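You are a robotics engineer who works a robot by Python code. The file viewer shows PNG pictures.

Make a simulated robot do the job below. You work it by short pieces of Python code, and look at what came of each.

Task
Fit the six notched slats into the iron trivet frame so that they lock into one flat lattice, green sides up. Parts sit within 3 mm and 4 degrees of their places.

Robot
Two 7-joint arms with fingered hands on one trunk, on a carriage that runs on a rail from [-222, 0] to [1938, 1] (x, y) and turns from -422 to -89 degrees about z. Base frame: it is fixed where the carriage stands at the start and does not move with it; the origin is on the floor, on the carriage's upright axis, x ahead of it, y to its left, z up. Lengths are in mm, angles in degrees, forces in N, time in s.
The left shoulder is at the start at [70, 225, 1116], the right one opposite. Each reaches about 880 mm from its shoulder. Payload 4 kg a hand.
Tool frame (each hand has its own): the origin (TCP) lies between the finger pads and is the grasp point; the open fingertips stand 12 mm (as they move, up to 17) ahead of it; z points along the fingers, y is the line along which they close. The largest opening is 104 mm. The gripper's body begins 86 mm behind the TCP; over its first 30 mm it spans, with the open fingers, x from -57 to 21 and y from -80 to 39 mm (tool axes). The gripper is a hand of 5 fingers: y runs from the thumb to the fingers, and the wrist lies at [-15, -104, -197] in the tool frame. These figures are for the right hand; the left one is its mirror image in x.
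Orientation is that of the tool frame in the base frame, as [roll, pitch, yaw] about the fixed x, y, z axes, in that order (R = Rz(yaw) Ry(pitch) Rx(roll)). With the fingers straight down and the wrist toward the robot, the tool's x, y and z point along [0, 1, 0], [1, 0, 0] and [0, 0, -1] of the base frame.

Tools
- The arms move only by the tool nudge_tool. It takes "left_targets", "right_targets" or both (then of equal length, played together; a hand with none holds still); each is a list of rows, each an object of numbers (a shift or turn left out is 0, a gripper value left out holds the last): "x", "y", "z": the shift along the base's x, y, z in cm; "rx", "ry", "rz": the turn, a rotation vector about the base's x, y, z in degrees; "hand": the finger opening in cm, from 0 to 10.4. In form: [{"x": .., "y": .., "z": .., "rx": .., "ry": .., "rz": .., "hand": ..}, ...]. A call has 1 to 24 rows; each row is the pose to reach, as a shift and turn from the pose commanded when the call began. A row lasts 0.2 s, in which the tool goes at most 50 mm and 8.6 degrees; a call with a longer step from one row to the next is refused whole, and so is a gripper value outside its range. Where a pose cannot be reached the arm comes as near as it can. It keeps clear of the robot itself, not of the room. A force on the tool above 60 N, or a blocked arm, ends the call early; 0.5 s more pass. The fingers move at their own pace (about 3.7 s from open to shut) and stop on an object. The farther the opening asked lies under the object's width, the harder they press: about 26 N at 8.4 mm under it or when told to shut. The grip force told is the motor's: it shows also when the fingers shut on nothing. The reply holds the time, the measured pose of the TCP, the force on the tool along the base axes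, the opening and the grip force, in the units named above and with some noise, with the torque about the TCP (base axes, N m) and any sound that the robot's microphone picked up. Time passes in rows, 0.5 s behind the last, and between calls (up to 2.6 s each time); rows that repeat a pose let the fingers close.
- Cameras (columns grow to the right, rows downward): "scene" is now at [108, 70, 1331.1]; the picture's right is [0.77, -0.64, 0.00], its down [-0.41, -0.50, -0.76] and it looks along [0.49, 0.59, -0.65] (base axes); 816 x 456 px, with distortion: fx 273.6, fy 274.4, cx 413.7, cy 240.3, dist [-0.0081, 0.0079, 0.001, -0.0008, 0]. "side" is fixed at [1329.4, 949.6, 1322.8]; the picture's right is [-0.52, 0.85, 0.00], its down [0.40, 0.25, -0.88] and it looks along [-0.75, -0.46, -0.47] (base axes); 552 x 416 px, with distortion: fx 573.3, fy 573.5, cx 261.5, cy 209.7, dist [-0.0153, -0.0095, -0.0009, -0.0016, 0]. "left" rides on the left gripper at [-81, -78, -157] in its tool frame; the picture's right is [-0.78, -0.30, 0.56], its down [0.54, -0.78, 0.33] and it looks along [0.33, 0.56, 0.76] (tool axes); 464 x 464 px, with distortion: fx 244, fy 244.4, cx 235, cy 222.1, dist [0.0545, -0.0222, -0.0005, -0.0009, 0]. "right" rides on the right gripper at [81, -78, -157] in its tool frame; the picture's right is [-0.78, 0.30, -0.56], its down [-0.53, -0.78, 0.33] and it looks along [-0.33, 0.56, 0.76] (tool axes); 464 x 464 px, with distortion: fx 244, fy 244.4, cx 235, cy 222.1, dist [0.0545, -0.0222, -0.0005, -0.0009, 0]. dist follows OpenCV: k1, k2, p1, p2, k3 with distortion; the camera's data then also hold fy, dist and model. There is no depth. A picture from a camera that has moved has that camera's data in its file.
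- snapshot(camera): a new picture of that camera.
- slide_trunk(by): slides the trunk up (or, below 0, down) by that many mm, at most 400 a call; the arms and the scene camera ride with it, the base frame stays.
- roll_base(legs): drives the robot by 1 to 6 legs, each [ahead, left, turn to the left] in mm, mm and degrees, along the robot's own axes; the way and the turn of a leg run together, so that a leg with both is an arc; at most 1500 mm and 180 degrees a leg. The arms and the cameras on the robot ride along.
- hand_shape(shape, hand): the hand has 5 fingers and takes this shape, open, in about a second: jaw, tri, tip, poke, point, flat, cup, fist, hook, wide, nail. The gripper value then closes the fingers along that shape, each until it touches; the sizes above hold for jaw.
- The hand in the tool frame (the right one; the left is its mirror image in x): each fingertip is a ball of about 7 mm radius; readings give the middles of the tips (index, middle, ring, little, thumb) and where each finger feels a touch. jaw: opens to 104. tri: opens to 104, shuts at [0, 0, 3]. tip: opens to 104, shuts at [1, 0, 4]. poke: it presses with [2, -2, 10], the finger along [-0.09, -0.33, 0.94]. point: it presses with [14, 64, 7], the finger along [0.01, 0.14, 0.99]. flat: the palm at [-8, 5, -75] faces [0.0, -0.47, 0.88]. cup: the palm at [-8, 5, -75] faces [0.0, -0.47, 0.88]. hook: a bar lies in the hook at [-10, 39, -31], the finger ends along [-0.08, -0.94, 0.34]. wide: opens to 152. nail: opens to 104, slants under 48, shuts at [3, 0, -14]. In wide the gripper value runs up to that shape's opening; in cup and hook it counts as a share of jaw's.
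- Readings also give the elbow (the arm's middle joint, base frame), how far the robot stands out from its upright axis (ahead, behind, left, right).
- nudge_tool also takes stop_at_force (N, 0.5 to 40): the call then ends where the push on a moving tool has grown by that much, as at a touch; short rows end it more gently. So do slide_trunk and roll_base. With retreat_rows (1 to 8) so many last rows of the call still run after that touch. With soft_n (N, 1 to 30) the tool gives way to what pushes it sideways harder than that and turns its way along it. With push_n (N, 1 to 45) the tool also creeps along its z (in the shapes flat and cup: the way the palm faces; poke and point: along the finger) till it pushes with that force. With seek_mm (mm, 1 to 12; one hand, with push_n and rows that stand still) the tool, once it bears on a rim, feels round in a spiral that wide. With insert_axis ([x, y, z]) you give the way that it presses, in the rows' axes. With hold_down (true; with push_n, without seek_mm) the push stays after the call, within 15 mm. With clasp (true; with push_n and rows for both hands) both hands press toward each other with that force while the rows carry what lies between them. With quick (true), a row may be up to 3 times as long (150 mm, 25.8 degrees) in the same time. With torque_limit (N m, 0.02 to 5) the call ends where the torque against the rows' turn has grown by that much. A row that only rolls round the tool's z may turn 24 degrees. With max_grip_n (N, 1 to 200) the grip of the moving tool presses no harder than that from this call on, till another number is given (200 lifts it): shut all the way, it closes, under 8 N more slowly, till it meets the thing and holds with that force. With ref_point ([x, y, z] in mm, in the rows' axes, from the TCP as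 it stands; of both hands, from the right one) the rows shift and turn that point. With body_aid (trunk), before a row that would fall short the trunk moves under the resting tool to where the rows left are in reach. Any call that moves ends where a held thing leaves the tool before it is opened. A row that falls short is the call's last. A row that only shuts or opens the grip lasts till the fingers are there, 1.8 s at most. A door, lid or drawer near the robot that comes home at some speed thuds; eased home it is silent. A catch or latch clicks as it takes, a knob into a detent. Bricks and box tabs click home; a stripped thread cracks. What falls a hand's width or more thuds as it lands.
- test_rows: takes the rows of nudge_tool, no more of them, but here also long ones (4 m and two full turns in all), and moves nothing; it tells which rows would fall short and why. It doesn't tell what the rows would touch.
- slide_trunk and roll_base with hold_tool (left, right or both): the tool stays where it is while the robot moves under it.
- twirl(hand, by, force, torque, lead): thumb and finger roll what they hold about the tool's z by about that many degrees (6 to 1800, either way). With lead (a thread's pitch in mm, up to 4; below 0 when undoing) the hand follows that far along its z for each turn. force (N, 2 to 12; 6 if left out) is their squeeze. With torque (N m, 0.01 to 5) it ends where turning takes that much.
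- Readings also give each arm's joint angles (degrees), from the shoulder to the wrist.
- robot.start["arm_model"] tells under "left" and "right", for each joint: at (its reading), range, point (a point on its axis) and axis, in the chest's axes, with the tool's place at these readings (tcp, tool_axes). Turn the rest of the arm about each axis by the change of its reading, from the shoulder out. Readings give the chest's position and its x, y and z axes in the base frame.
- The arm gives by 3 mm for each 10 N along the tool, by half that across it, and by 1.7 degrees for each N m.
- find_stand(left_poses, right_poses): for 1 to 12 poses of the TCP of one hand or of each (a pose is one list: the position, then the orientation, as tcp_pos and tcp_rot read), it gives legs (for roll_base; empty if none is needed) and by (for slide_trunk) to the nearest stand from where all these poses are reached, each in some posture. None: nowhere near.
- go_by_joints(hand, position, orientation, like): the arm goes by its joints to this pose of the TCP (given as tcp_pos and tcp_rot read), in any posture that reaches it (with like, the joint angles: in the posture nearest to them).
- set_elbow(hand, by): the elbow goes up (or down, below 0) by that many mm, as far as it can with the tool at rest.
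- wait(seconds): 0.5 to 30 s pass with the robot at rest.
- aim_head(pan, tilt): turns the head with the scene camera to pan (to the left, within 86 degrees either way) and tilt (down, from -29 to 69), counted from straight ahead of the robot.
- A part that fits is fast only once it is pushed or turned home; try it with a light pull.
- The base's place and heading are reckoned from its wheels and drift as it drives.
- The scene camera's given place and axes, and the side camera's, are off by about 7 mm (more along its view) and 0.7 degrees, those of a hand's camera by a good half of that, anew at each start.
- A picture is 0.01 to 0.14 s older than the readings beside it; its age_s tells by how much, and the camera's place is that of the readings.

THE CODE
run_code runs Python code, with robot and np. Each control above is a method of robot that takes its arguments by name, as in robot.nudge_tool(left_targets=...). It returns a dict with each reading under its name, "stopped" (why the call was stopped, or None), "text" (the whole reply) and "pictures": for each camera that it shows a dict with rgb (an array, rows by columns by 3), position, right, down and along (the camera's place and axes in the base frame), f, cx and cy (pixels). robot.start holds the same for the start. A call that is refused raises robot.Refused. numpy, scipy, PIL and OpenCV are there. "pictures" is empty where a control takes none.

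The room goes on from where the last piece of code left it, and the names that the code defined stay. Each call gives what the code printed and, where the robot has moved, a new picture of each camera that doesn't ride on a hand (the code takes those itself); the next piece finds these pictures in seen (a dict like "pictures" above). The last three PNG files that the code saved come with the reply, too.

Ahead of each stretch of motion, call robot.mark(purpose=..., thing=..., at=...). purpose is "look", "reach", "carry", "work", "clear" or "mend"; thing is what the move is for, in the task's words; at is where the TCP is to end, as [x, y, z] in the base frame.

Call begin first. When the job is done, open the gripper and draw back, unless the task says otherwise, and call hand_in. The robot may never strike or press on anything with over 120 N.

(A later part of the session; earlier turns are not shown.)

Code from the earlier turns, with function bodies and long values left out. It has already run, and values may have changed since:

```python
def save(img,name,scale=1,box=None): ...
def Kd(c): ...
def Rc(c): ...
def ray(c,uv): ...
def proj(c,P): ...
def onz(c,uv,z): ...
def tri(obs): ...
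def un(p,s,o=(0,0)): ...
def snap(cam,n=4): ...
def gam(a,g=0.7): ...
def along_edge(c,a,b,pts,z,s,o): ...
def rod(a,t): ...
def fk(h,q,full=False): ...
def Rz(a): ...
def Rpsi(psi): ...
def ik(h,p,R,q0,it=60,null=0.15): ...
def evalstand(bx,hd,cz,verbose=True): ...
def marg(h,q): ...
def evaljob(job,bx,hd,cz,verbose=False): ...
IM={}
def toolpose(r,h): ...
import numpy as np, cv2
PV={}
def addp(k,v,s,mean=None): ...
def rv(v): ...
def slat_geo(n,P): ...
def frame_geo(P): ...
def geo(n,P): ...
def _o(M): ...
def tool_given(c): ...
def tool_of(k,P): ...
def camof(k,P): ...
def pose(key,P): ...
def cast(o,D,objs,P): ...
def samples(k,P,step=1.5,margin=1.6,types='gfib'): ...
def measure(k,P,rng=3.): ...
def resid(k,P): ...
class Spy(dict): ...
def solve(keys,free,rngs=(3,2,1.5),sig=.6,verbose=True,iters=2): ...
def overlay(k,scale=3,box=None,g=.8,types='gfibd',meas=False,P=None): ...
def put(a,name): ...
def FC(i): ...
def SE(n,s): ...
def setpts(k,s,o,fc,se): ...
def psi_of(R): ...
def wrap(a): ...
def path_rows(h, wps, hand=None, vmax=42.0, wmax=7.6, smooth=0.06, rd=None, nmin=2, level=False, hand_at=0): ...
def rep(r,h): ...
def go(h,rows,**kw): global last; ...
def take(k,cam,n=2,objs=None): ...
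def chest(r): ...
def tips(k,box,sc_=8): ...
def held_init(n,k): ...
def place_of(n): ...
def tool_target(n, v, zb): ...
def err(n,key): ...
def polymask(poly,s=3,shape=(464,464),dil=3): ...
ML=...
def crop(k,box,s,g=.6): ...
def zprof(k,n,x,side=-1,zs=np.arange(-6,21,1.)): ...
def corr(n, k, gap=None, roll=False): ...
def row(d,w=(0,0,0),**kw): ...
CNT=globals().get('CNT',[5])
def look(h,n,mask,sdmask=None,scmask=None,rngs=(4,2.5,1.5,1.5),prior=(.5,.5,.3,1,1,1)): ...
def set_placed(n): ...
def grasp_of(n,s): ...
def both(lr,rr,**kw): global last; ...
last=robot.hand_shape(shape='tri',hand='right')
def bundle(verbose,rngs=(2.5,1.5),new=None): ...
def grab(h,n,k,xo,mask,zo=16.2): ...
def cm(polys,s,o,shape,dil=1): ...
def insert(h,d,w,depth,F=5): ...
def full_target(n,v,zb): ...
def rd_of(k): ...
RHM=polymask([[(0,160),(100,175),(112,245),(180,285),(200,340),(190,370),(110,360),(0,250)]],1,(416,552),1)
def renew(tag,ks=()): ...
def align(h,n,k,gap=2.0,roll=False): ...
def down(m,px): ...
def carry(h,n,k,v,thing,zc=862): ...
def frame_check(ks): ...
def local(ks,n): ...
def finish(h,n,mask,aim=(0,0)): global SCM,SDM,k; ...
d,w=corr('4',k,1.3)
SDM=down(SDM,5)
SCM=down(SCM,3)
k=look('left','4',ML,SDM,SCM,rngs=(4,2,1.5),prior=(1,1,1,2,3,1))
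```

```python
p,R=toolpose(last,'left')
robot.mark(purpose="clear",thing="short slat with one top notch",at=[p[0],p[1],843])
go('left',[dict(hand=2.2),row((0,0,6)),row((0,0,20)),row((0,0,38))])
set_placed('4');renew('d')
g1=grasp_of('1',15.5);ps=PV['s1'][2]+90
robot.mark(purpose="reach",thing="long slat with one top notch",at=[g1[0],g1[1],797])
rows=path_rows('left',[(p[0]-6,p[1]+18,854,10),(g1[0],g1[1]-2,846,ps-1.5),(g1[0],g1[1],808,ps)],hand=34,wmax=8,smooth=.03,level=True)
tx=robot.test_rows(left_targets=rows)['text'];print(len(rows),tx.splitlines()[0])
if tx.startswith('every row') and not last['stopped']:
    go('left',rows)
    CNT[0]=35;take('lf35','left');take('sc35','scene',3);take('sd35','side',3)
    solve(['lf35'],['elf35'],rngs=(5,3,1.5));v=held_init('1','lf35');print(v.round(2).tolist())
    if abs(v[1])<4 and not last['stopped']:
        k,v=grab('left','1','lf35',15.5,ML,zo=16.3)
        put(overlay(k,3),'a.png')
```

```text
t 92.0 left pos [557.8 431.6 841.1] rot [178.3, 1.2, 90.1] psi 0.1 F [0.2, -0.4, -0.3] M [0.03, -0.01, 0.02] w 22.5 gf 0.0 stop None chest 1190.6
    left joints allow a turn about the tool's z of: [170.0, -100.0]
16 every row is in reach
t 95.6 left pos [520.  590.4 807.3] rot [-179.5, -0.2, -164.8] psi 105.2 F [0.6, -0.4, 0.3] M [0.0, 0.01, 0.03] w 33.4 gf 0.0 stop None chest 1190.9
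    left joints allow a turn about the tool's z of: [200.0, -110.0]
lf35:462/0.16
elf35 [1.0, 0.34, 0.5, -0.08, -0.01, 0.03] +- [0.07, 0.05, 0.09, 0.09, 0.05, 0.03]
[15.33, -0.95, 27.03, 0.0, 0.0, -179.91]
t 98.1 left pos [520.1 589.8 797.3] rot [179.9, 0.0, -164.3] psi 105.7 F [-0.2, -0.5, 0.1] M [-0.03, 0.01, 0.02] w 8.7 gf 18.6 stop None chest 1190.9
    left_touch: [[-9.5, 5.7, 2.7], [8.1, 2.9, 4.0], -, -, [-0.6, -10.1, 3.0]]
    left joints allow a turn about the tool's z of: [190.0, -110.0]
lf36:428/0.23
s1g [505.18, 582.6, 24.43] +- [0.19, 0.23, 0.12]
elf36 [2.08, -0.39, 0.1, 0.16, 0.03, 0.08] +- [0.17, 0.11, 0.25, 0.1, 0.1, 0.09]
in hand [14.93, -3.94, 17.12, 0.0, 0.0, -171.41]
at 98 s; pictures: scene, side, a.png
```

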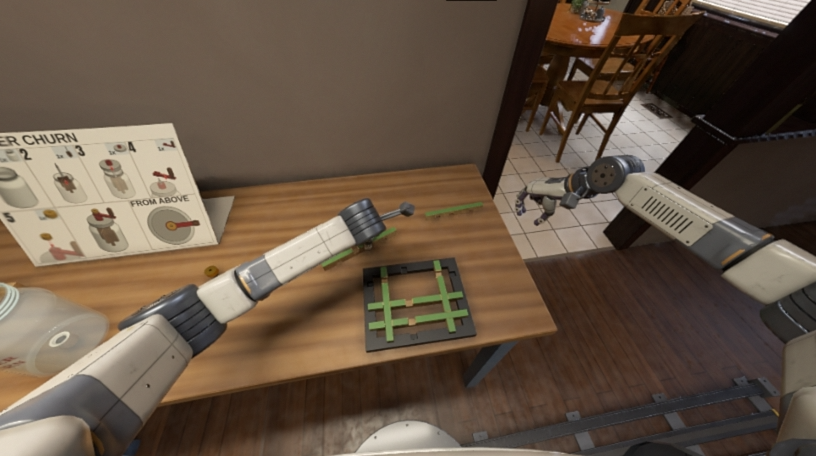

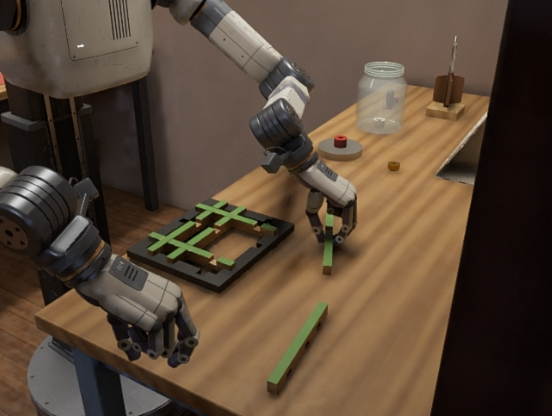

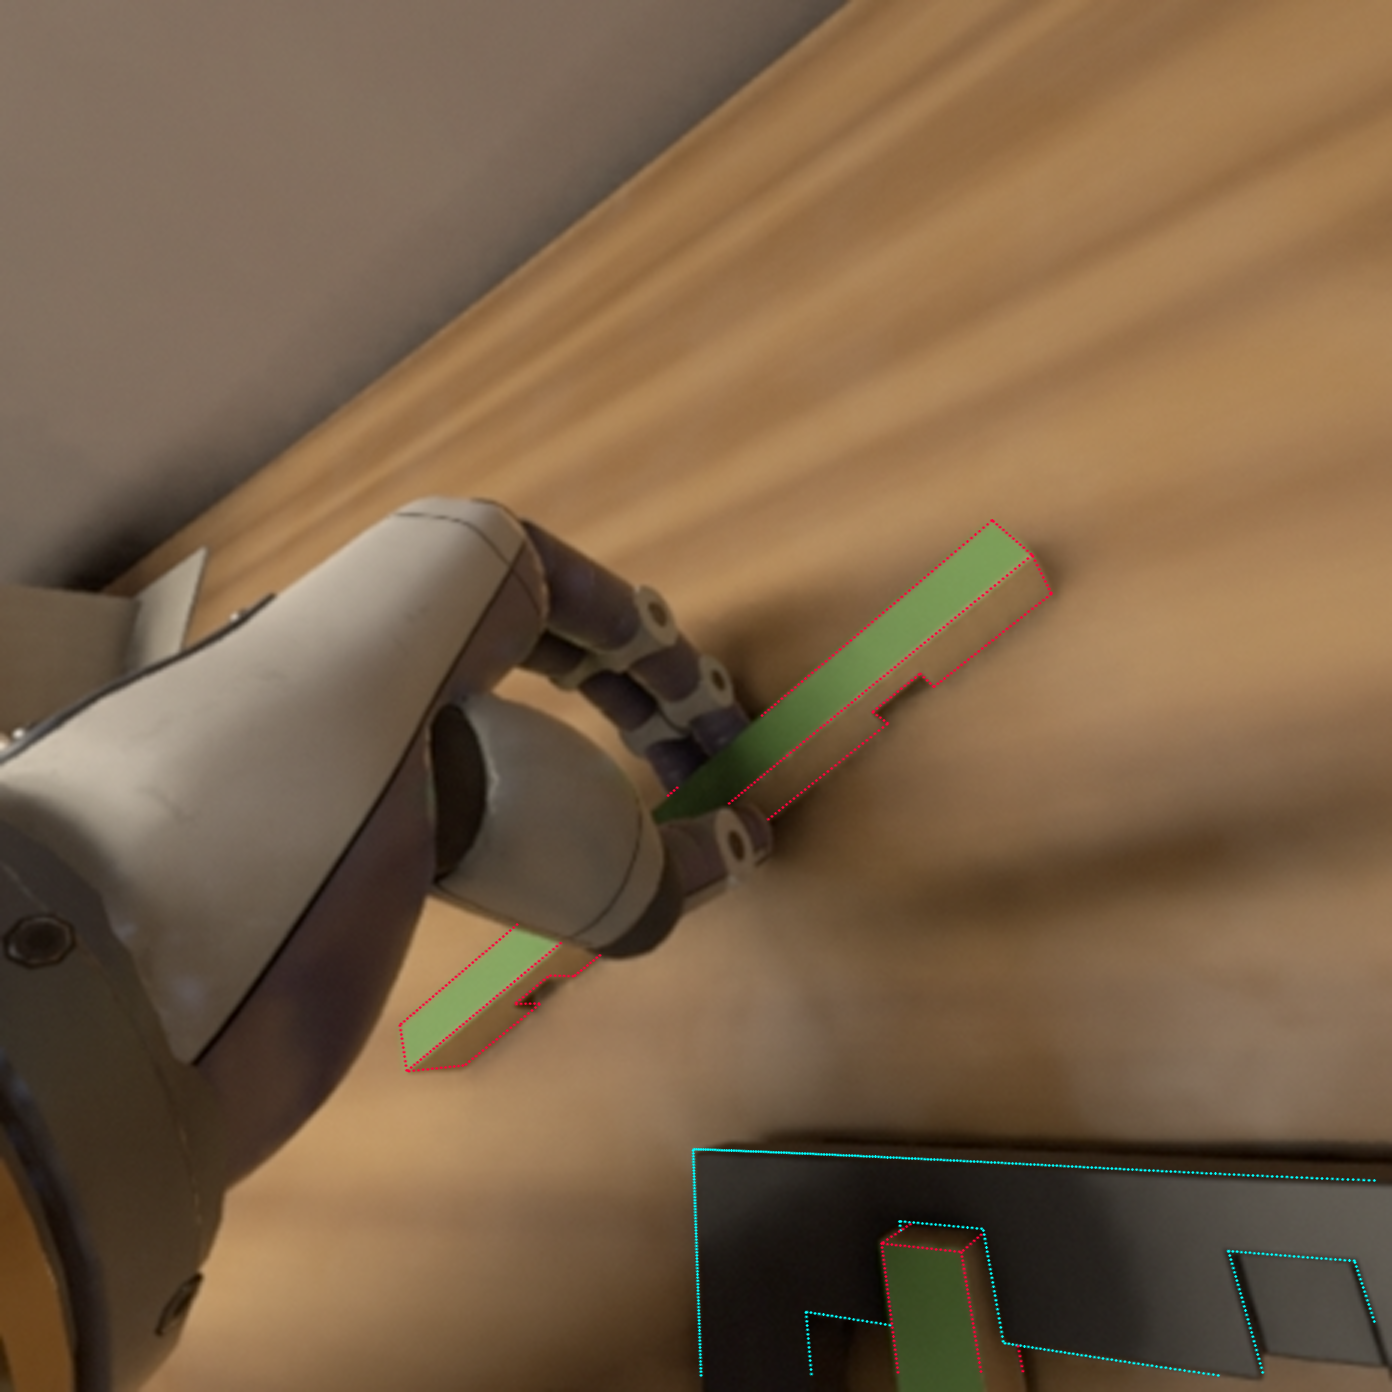

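```python
for kk in ('sc35','sd35'): IM[kk]['skip']='1'
IM['sd35']['mask']=RHM
solve(['sc35','sd35'],['esc35'],rngs=(2,1.5),verbose=False)
local(['sc35','sd35','lf35'],None)
if carry('left','1',k,v,"long slat with one top notch",zc=858):
    k=look('left','1',ML,RHM,np.zeros((456,816),bool),rngs=(9,6,3,1.5),prior=(1,1.5,1,3,2,3))
    put(overlay(k,3),'a.png')
    i=CNT[0];put(np.vstack([overlay('sc%d'%i,8,(320,235,500,360),types='gfi'),overlay('sd%d'%i,8,(120,175,300,300),types='gfi')]),'b.png')
```

```text
sc35:609/0.29 sd35:616/0.12 lf35:462/0.14
slat 2 off [-0.0, 0.21, 8.91] yaw 0.01 rise -0.01 roll -0.03 ends [[-0.0, 0.19, 8.92], [-0.0, 0.23, 8.9]]
slat 3 off [-0.03, 0.02, 8.83] yaw 0.02 rise -0.01 roll -0.00 ends [[-0.03, -0.01, 8.84], [-0.03, 0.05, 8.82]]
slat 4 off [-0.01, 0.25, 8.91] yaw 0.09 rise 0.02 roll 0.02 ends [[0.13, 0.25, 8.88], [-0.15, 0.25, 8.94]]
slat 6 off [0.08, 0.31, 8.93] yaw 0.03 rise 0.01 roll -0.02 ends [[0.12, 0.31, 8.91], [0.04, 0.31, 8.94]]
[639.3 463.8 832.5  80. ] 10 every row is in reach
t 100.6 left pos [640.6 463.1 833.3] rot [180.0, 0.1, 169.9] psi 79.9 F [-0.3, -0.5, -1.4] M [-0.01, 0.0, -0.01] w 9.2 gf 18.1 stop None chest 1190.7
    left_touch: [[-8.0, 5.1, 3.2], [10.3, 3.3, 4.2], -, -, [0.8, -10.2, 2.8]]
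    left joints allow a turn about the tool's z of: [240.0, -30.0]
[46.3, 13.9, -74.3, 108.4, 13.3, -95.4, 73.4] [292.0, 344.8, 966.1]
lf37:1859/0.18 sd37:592/0.16 sc37:442/0.32
h1_37 [16.94, -4.39, 16.52, -1.79, 0.53, -175.01] +- [0.11, 0.08, 0.1, 0.2, 0.08, 0.05]
elf37 [1.43, -0.01, 0.1, 0.09, 0.18, -0.05] +- [0.03, 0.02, 0.04, 0.02, 0.02, 0.01]
slat 1 off [-1.43, -0.8, 35.41] yaw -3.76 rise -0.72 roll -1.76 ends [[-1.19, 6.28, 36.76], [-1.67, -7.89, 34.05]]
at 101 s; pictures: scene, side, a.png, b.png
```

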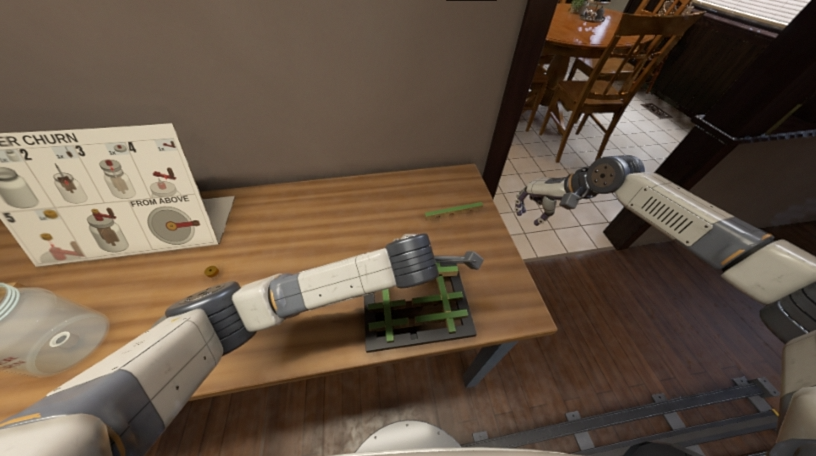

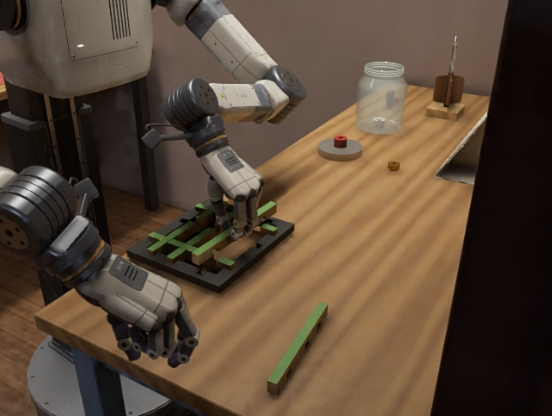

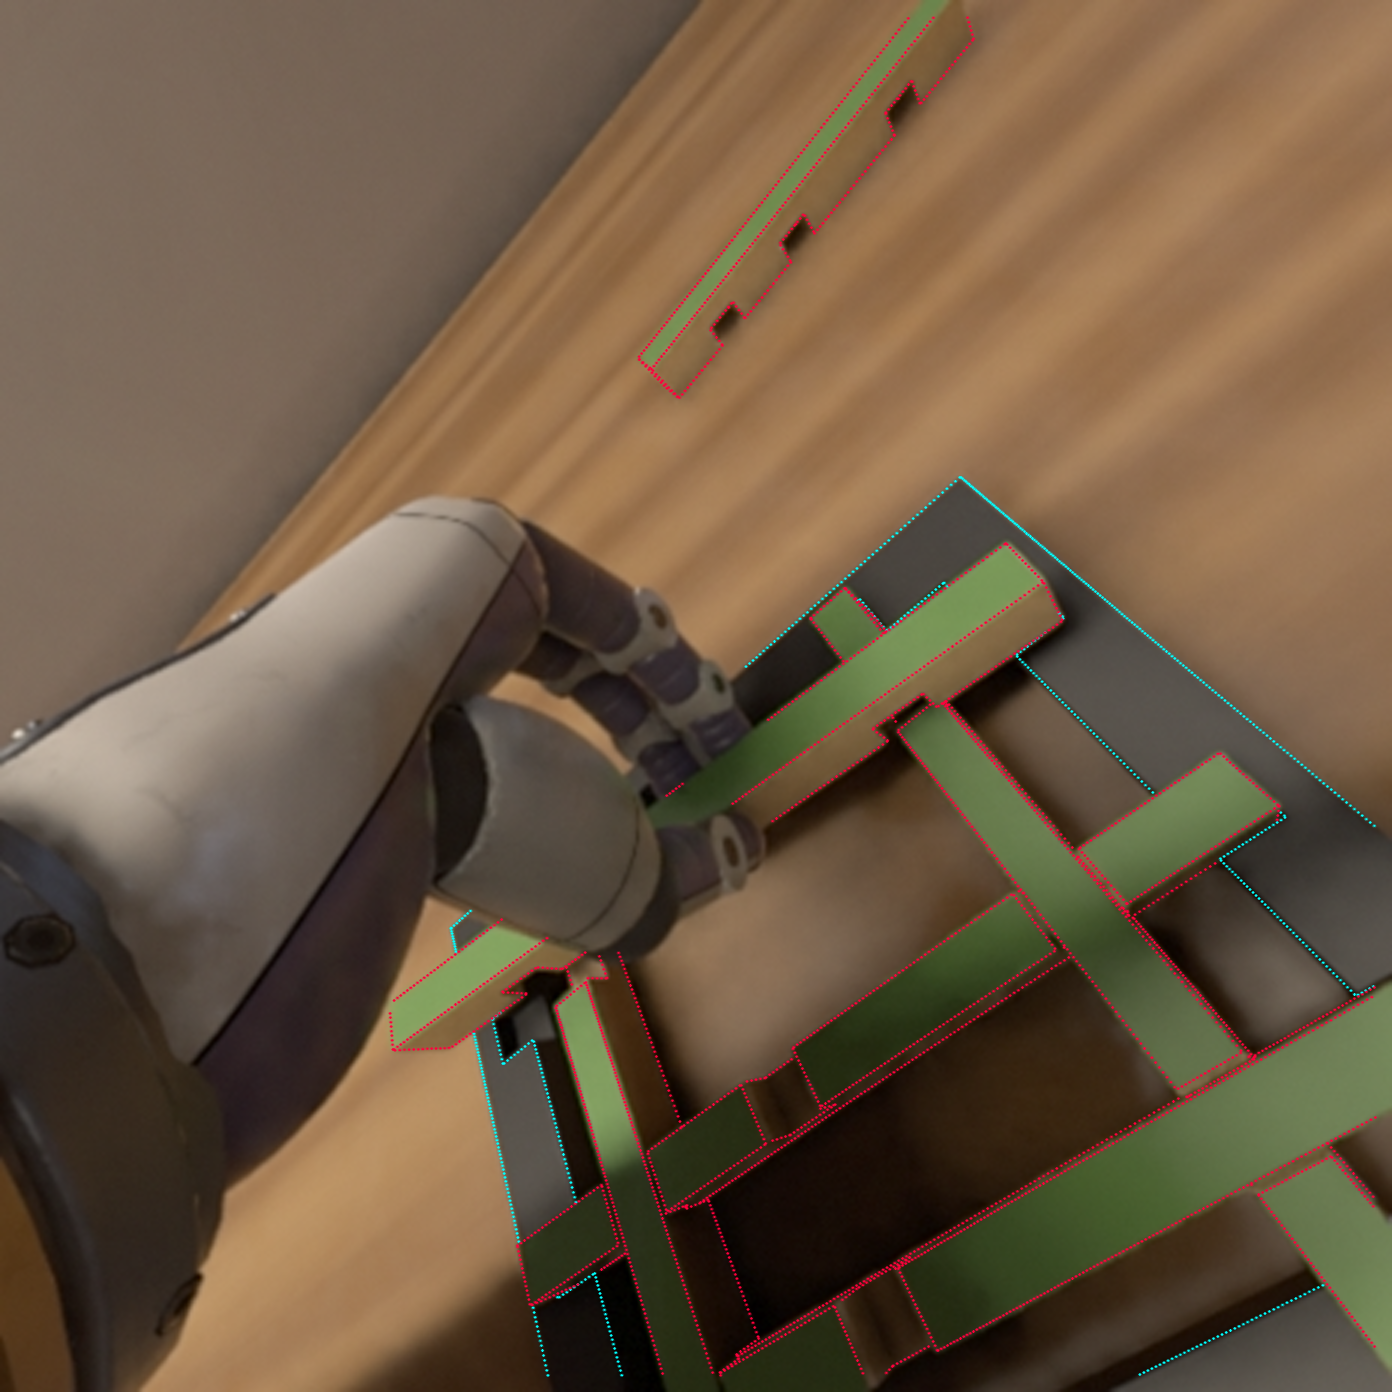

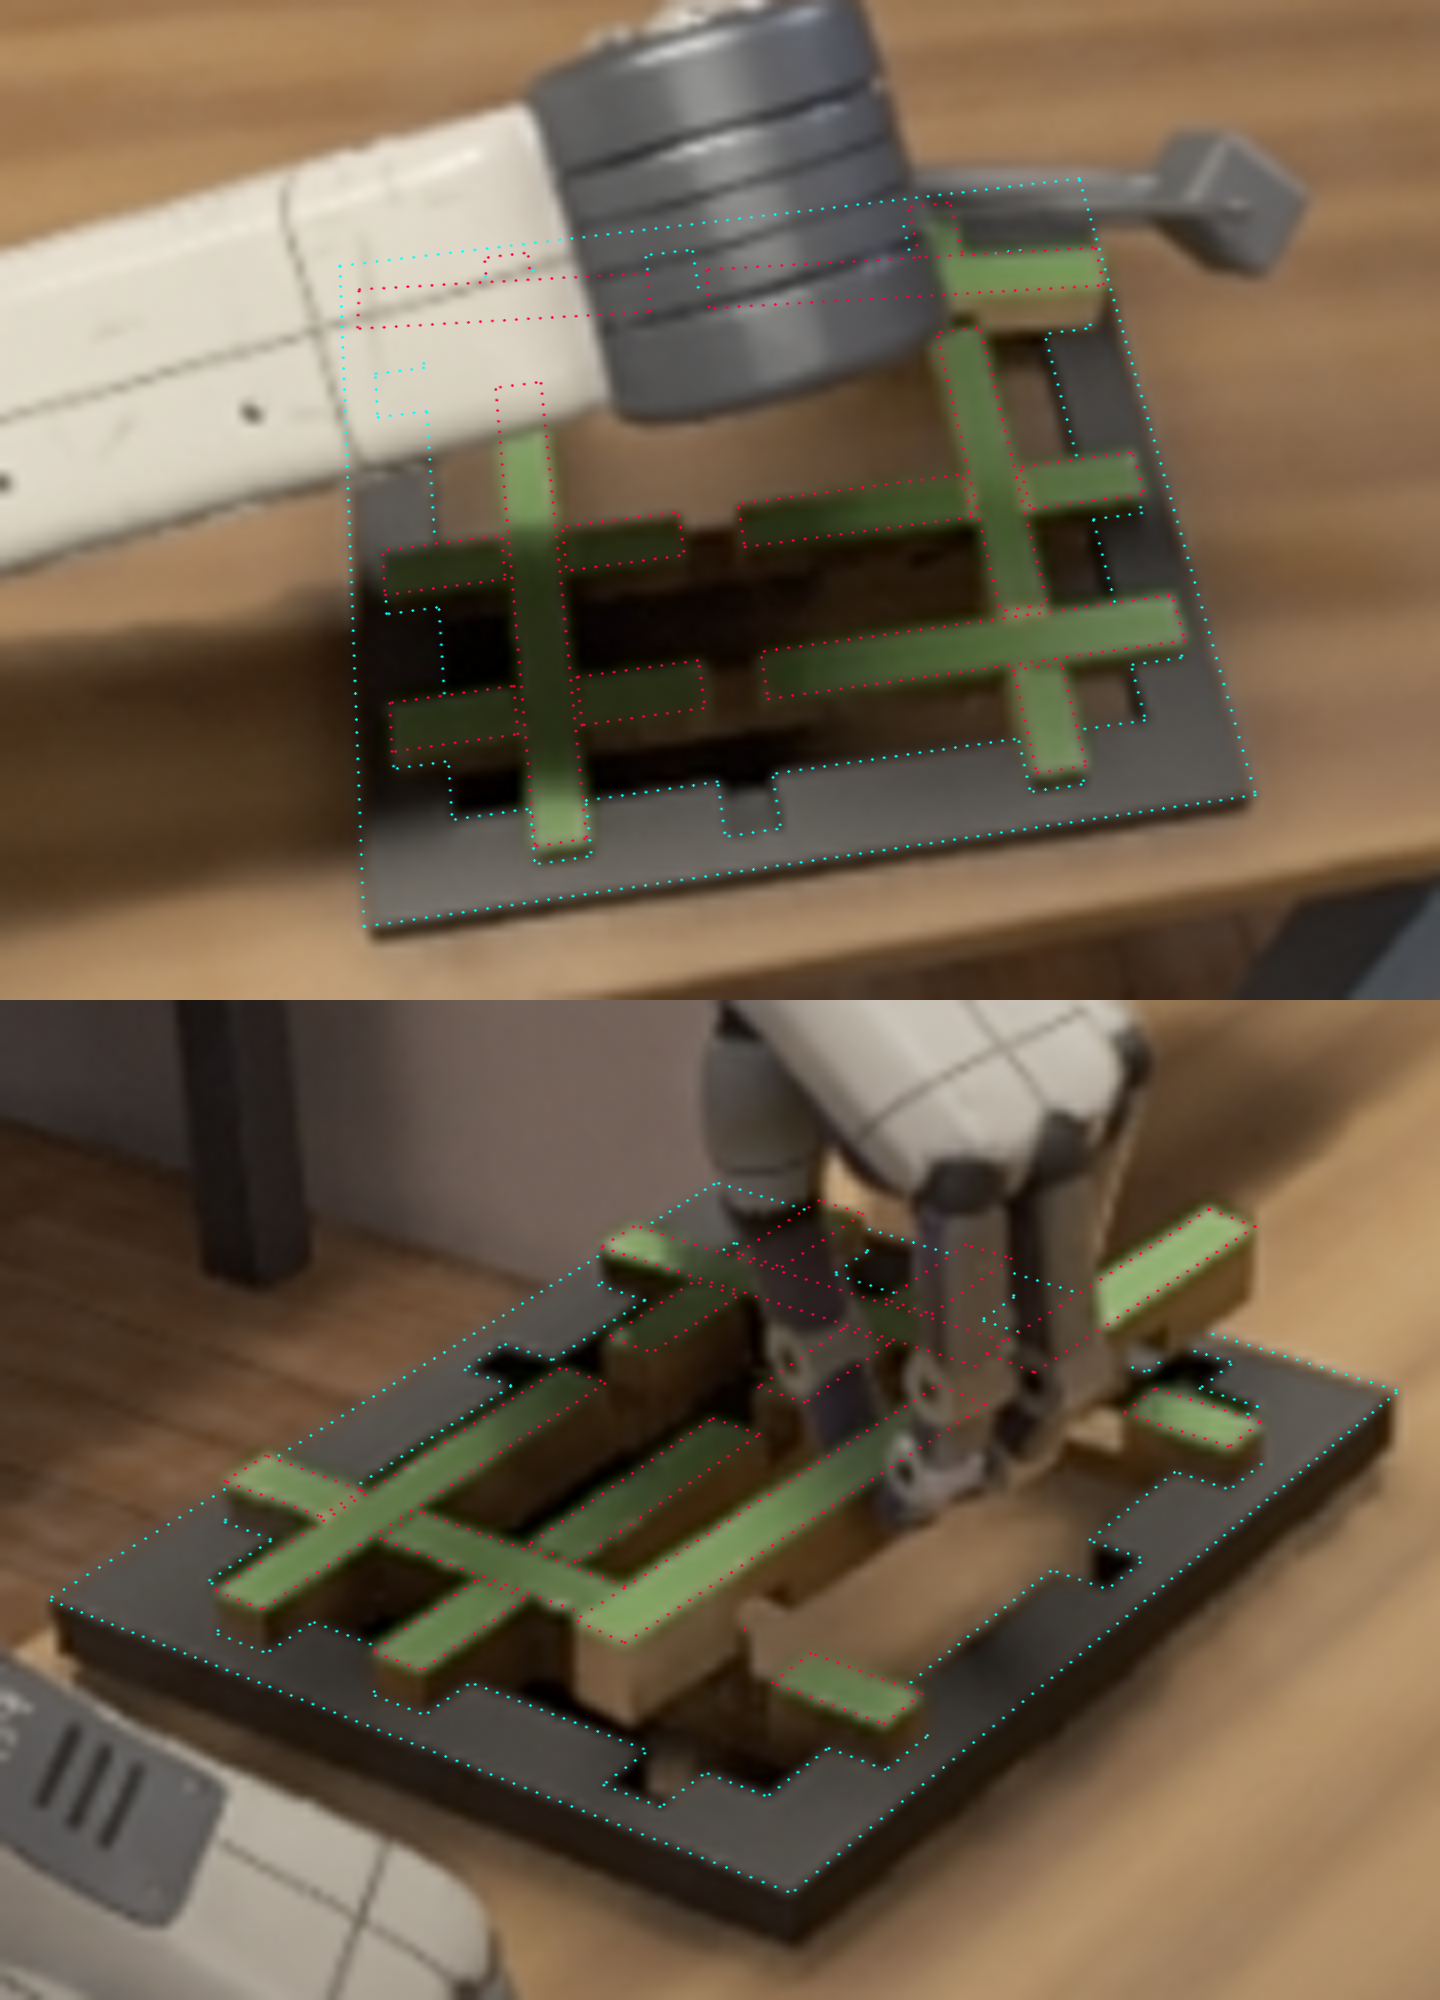

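```python
SCM=cm([[(-200,300),(530,80),(860,-20),(910,160),(1310,120),(1310,280),(1150,225),(935,215),(945,340),(620,430),(-200,640)]],8,(320,235),(456,816))
SDM=RHM|cm([[(700,-50),(1160,-50),(1100,280),(1110,400),(1050,480),(900,520),(880,450),(820,445),(760,350),(700,150)]],8,(120,175),(416,552))
ML1=ML|polymask([[(640,770),(745,715),(760,740),(690,800),(760,815),(775,865),(680,920),(650,962),(600,958),(520,925)]],dil=1)
IM['sc37']['mask']=SCM;IM['sd37']['mask']=SDM;IM['lf37']['mask']=ML1
local(['sc35','sd35','lf37','sc37','sd37'],'1')
d,w=corr('1',k,12.5,roll=True)
go('left',[row(d*f*[1,1,f],w*f) for f in (.4,.8,1)])
SDM=down(SDM,2)
k=look('left','1',ML1,SDM,SCM,rngs=(5,3,1.5,1.5),prior=(1,1,1,2,2,2))
```

```text
sc35:610/0.27 sd35:617/0.13 lf37:1854/0.19 sc37:415/0.30 sd37:553/0.15
h1_37 [16.95, -4.52, 16.27, -1.77, 0.55, -175.0] +- [0.11, 0.08, 0.11, 0.2, 0.08, 0.05]
slat 1 off [-1.43, -0.64, 35.62] yaw -3.79 rise -0.76 roll -1.75 ends [[-1.18, 6.51, 37.05], [-1.67, -7.78, 34.19]]
slat 2 off [-0.03, 0.44, 8.96] yaw -0.02 rise -0.01 roll -0.02 ends [[-0.03, 0.48, 8.98], [-0.03, 0.39, 8.94]]
slat 3 off [0.26, 0.37, 8.88] yaw -0.01 rise -0.01 roll 0.11 ends [[0.26, 0.39, 8.89], [0.26, 0.36, 8.87]]
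slat 4 off [-0.07, 0.41, 8.89] yaw -0.13 rise 0.00 roll -0.35 ends [[-0.28, 0.41, 8.89], [0.14, 0.41, 8.9]]
slat 6 off [0.14, 0.52, 8.84] yaw -0.09 rise 0.03 roll -0.14 ends [[0.0, 0.52, 8.79], [0.27, 0.52, 8.88]]
corr [1.08, 1.26, -4.12] [1.7, -0.86, 3.78]
t 101.6 left pos [642.6 464.5 828.3] rot [178.4, 0.5, 173.4] psi 83.4 F [-0.5, -0.2, -0.2] M [0.06, -0.01, 0.01] w 9.1 gf 17.9 stop None chest 1190.7
    left_touch: [[-7.9, 4.2, 3.4], [9.3, 3.3, 4.5], -, -, [0.2, -9.8, 3.7]]
    left joints allow a turn about the tool's z of: [240.0, -30.0]
lf38:1871/0.19 sd38:551/0.15 sc38:429/0.29
h1_38 [17.03, -4.39, 16.27, -1.62, 0.49, -175.76] +- [0.11, 0.08, 0.11, 0.2, 0.08, 0.05]
elf38 [1.02, -0.24, 0.39, 0.11, 0.08, 0.04] +- [0.03, 0.02, 0.03, 0.02, 0.02, 0.01]
slat 1 off [1.09, 0.2, 30.46] yaw -0.99 rise -0.00 roll -0.00 ends [[1.11, 2.07, 30.47], [1.07, -1.67, 30.46]]
at 102 s; pictures: scene, side
```

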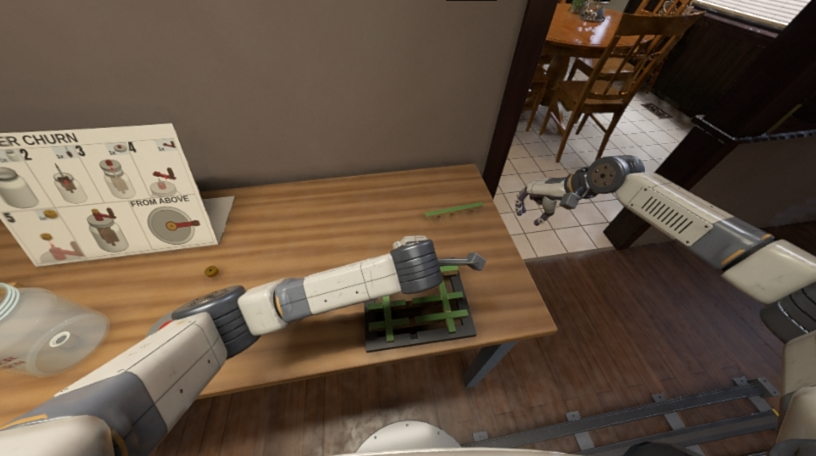

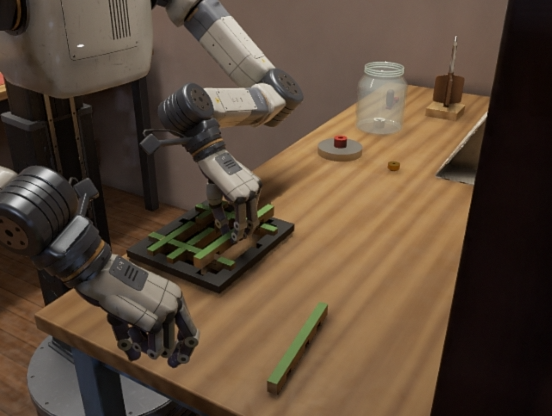

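```python
d,w=corr('1',k,1.8);d[1]+=.3;d[0]*=.7
go('left',[row((d[0]*.8,d[1]*.8,0),w*.8),row((d[0],d[1],-.8),w),row((d[0],d[1],-2.4),w),row((d[0],d[1],-5),w),row((d[0],d[1],-8),w),row(d,w)],stop_at_force=4)
SDM=down(SDM,5);SCM=down(SCM,2)
k=look('left','1',ML1,SDM,SCM,rngs=(5,3,1.5,1.5),prior=(1,1,1,2,2,2))
put(overlay(k,5,(110,140,430,400),g=.6),'a.png')
```

```text
corr [-1.13, 0.13, -9.97] [-0.0, -0.0, 0.99]
t 103.2 left pos [641.1 463.8 817.3] rot [178.4, 0.5, 174.5] psi 84.5 F [0.5, 0.1, -0.7] M [-0.04, -0.02, 0.0] w 9.1 gf 17.6 stop None chest 1190.7
    left_touch: [[-7.9, 3.6, 3.1], [10.2, 3.2, 4.0], -, -, [1.3, -10.0, 2.4]]
    left joints allow a turn about the tool's z of: [240.0, -30.0]
lf39:1893/0.20 sd39:540/0.16 sc39:428/0.30
h1_39 [17.03, -4.32, 16.3, -1.56, 0.51, -175.76] +- [0.11, 0.08, 0.11, 0.21, 0.08, 0.05]
elf39 [-0.3, -0.03, 0.29, 0.06, 0.19, 0.07] +- [0.02, 0.01, 0.03, 0.02, 0.02, 0.01]
slat 1 off [-0.11, 0.46, 20.81] yaw -0.00 rise -0.02 roll 0.02 ends [[-0.11, 0.46, 20.85], [-0.11, 0.46, 20.78]]
at 103 s; pictures: scene, side, a.png
```

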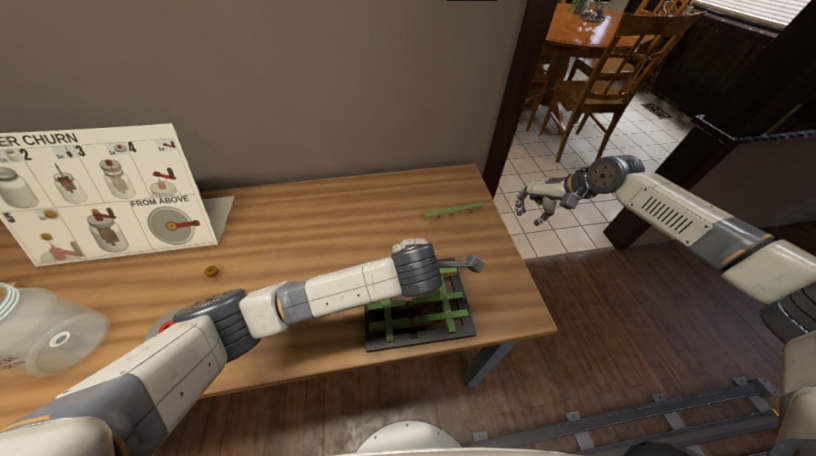

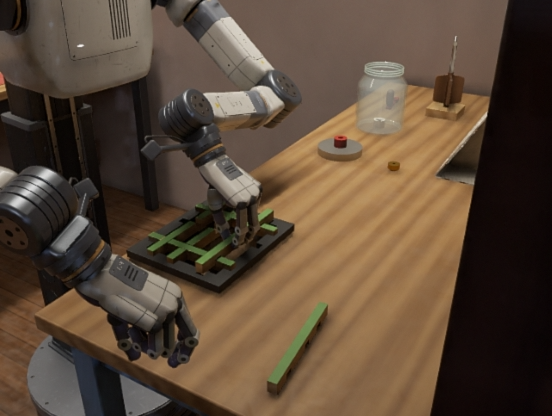

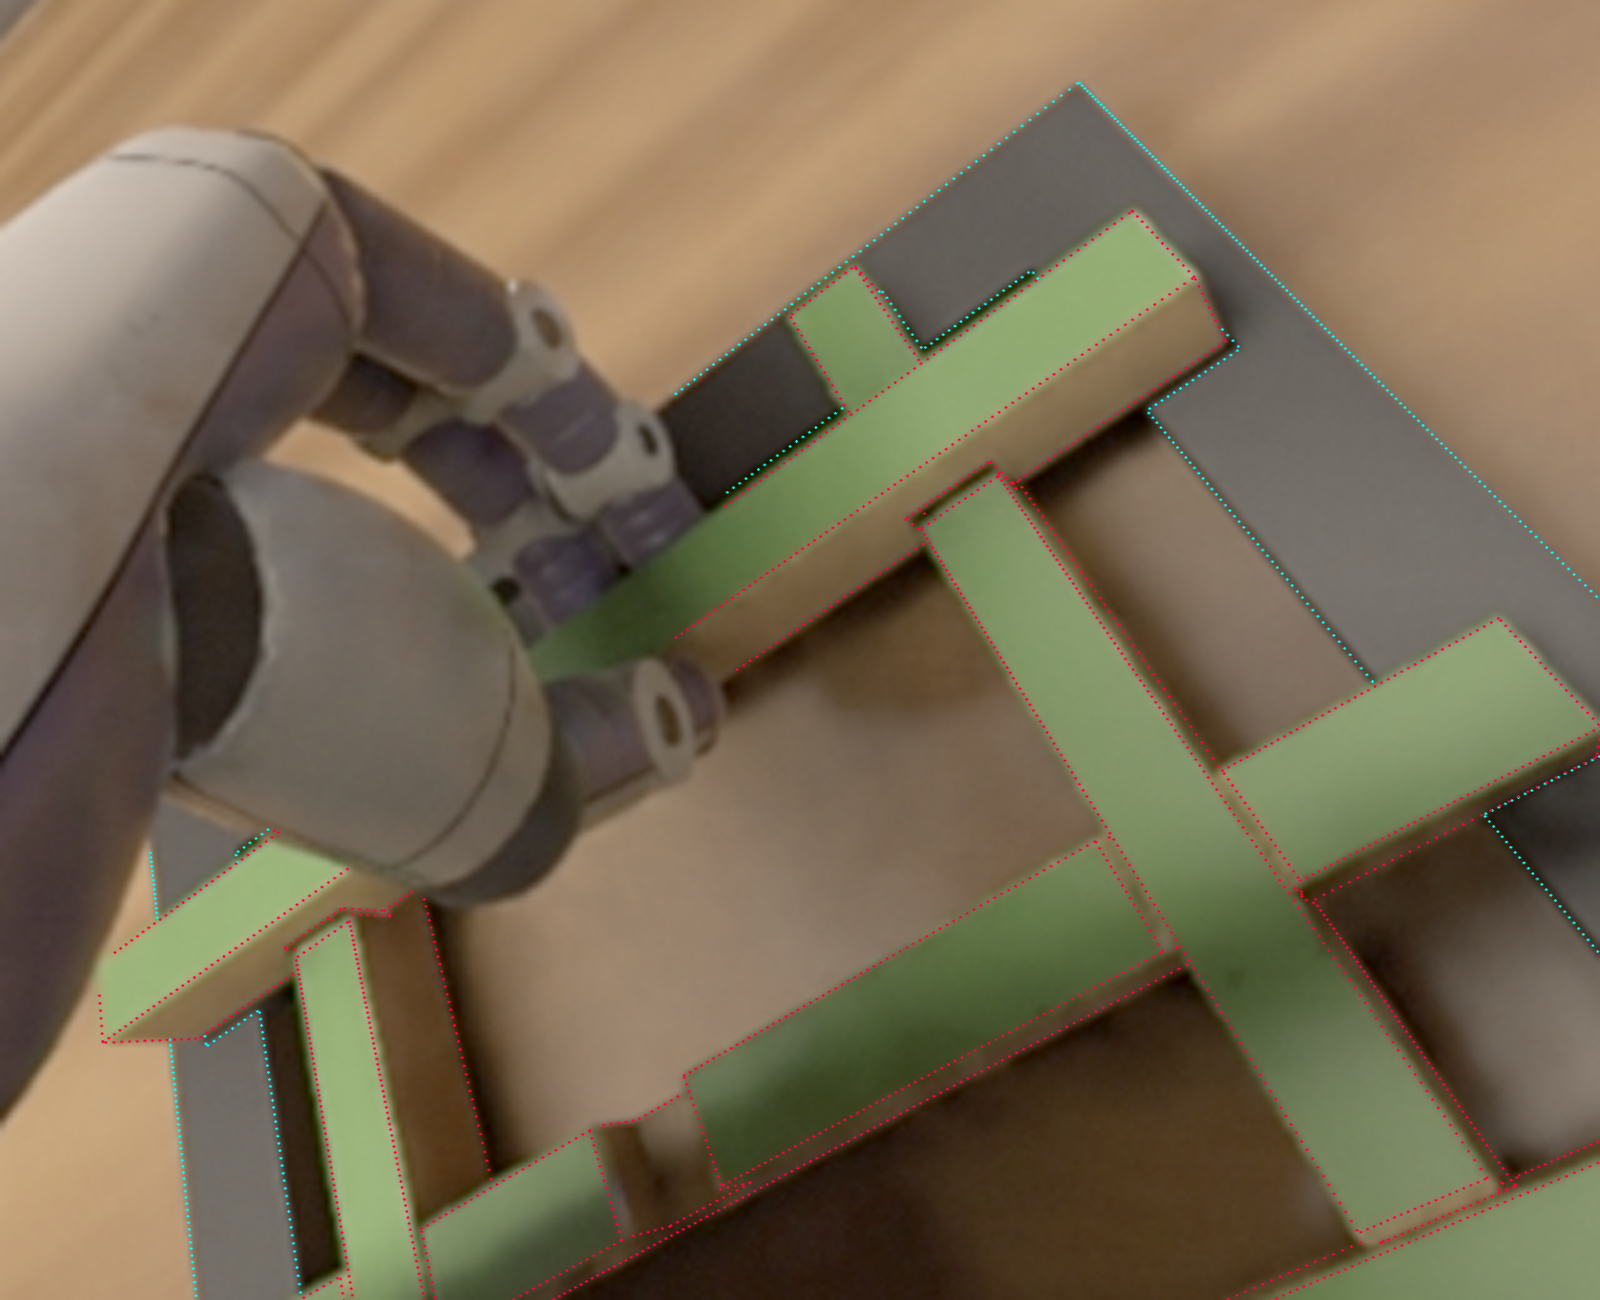

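```python
robot.mark(purpose="work",thing="long slat with one top notch",at=[641,464,805])
go('left',[row((.05,y,-z)) for y,z in ((-.2,.6),(-.3,1.6),(-.35,2.8),(-.35,4.2),(-.3,6.2),(-.3,8.2),(-.3,10),(-.3,11.4),(-.3,12.4),(-.3,13.2))],stop_at_force=6)
SDM=down(SDM,5);SCM=down(SCM,2)
k=look('left','1',ML1,SDM,SCM,rngs=(5,3,1.5,1.5),prior=(1,1,1,2,3,2))
put(overlay(k,5,(110,140,430,400),g=.6),'a.png')
```

```text
t 104.9 left pos [641.3 465.4 815. ] rot [178.4, 0.5, 174.5] psi 84.5 F [0.9, 0.5, -0.4] M [-0.02, 0.02, 0.02] w 10.5 gf 17.8 stop stopped in row 6 (left hand): the force on the tool changed by as much as was asked; the commanded pose now lies on the row's line, as far along as the tool got chest 1190.2
    left_touch: [[-7.1, 3.9, 1.9], [8.8, 3.2, 3.9], -, -, [2.5, -10.0, 2.3]]
    left joints allow a turn about the tool's z of: [240.0, -30.0]
    stopped in row 6 (left hand): the force on the tool changed by as much as was asked; the commanded pose now lies on the row's line, as far along as the tool got
lf40:1903/0.20 sd40:517/0.15 sc40:399/0.31
h1_40 [17.51, -3.84, 15.9, -0.92, 0.83, -175.33] +- [0.12, 0.1, 0.12, 0.22, 0.09, 0.05]
elf40 [0.91, -1.25, 0.31, 0.06, 0.15, 0.1] +- [0.02, 0.01, 0.03, 0.02, 0.02, 0.01]
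slat 1 off [-0.56, -0.28, 18.34] yaw 0.47 rise -0.40 roll 0.68 ends [[-0.55, -1.16, 19.1], [-0.56, 0.6, 17.59]]
at 105 s; pictures: scene, side, a.png
```

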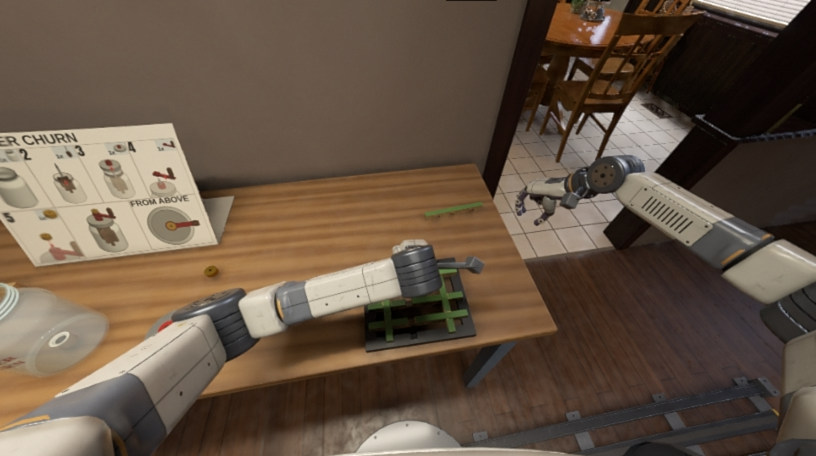

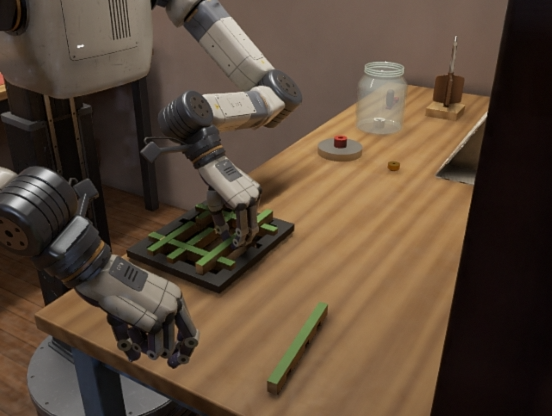

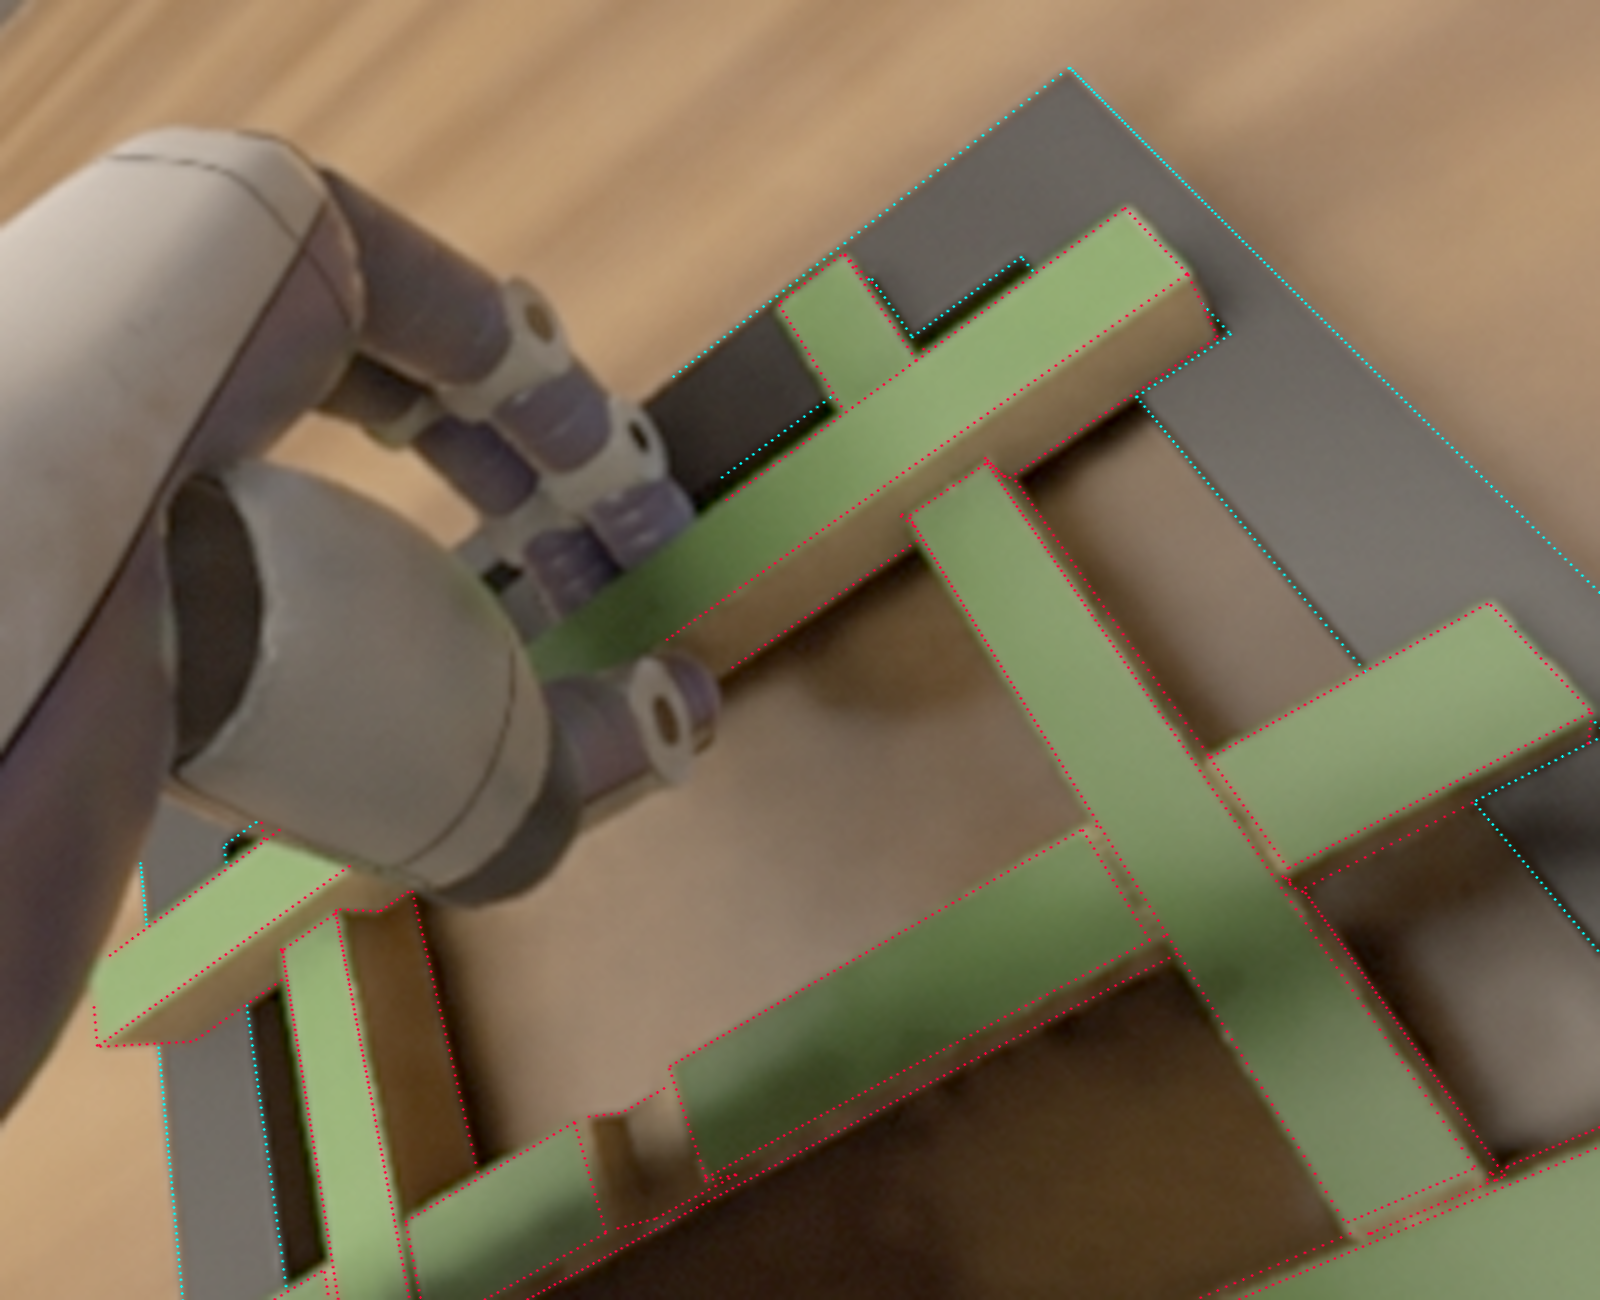

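```python
robot.mark(purpose="mend",thing="long slat with one top notch",at=[642,465,805])
rows=[row(d_,(0,0,a)) for d_,a in (((.4,.3,0),-.25),((.6,.5,-.2),-.45),((.7,.65,-.7),-.6),((.8,.8,-1.4),-.7),((.8,.9,-2.3),-.75),((.8,.8,-3.6),-.7))]
go('left',rows,stop_at_force=5)
k=look('left','1',ML1,SDM,SCM,rngs=(5,3,1.5,1.5),prior=(1,1,1,2,3,2))
put(overlay(k,5,(110,140,430,400),g=.6),'a.png')
```

```text
t 106.4 left pos [642.3 465.6 811.3] rot [178.4, 0.6, 173.9] psi 83.9 F [-0.5, -0.4, 0.0] M [-0.03, 0.0, 0.04] w 9.9 gf 18.4 stop None chest 1190.3
    left_touch: [[-6.7, 3.1, 1.6], [7.3, 3.2, 3.8], -, -, [1.3, -10.3, 2.8]]
    left joints allow a turn about the tool's z of: [240.0, -30.0]
lf41:1877/0.22 sd41:508/0.15 sc41:403/0.32
h1_41 [16.97, -3.67, 16.42, 0.75, -0.39, -175.37] +- [0.11, 0.1, 0.12, 0.23, 0.08, 0.05]
elf41 [0.58, -0.42, 0.08, 0.02, 0.13, 0.05] +- [0.02, 0.01, 0.03, 0.02, 0.02, 0.01]
slat 1 off [0.44, 0.98, 14.65] yaw -0.05 rise 0.86 roll 2.30 ends [[0.45, 1.07, 13.03], [0.43, 0.89, 16.27]]
at 106 s; pictures: scene, side, a.png
```

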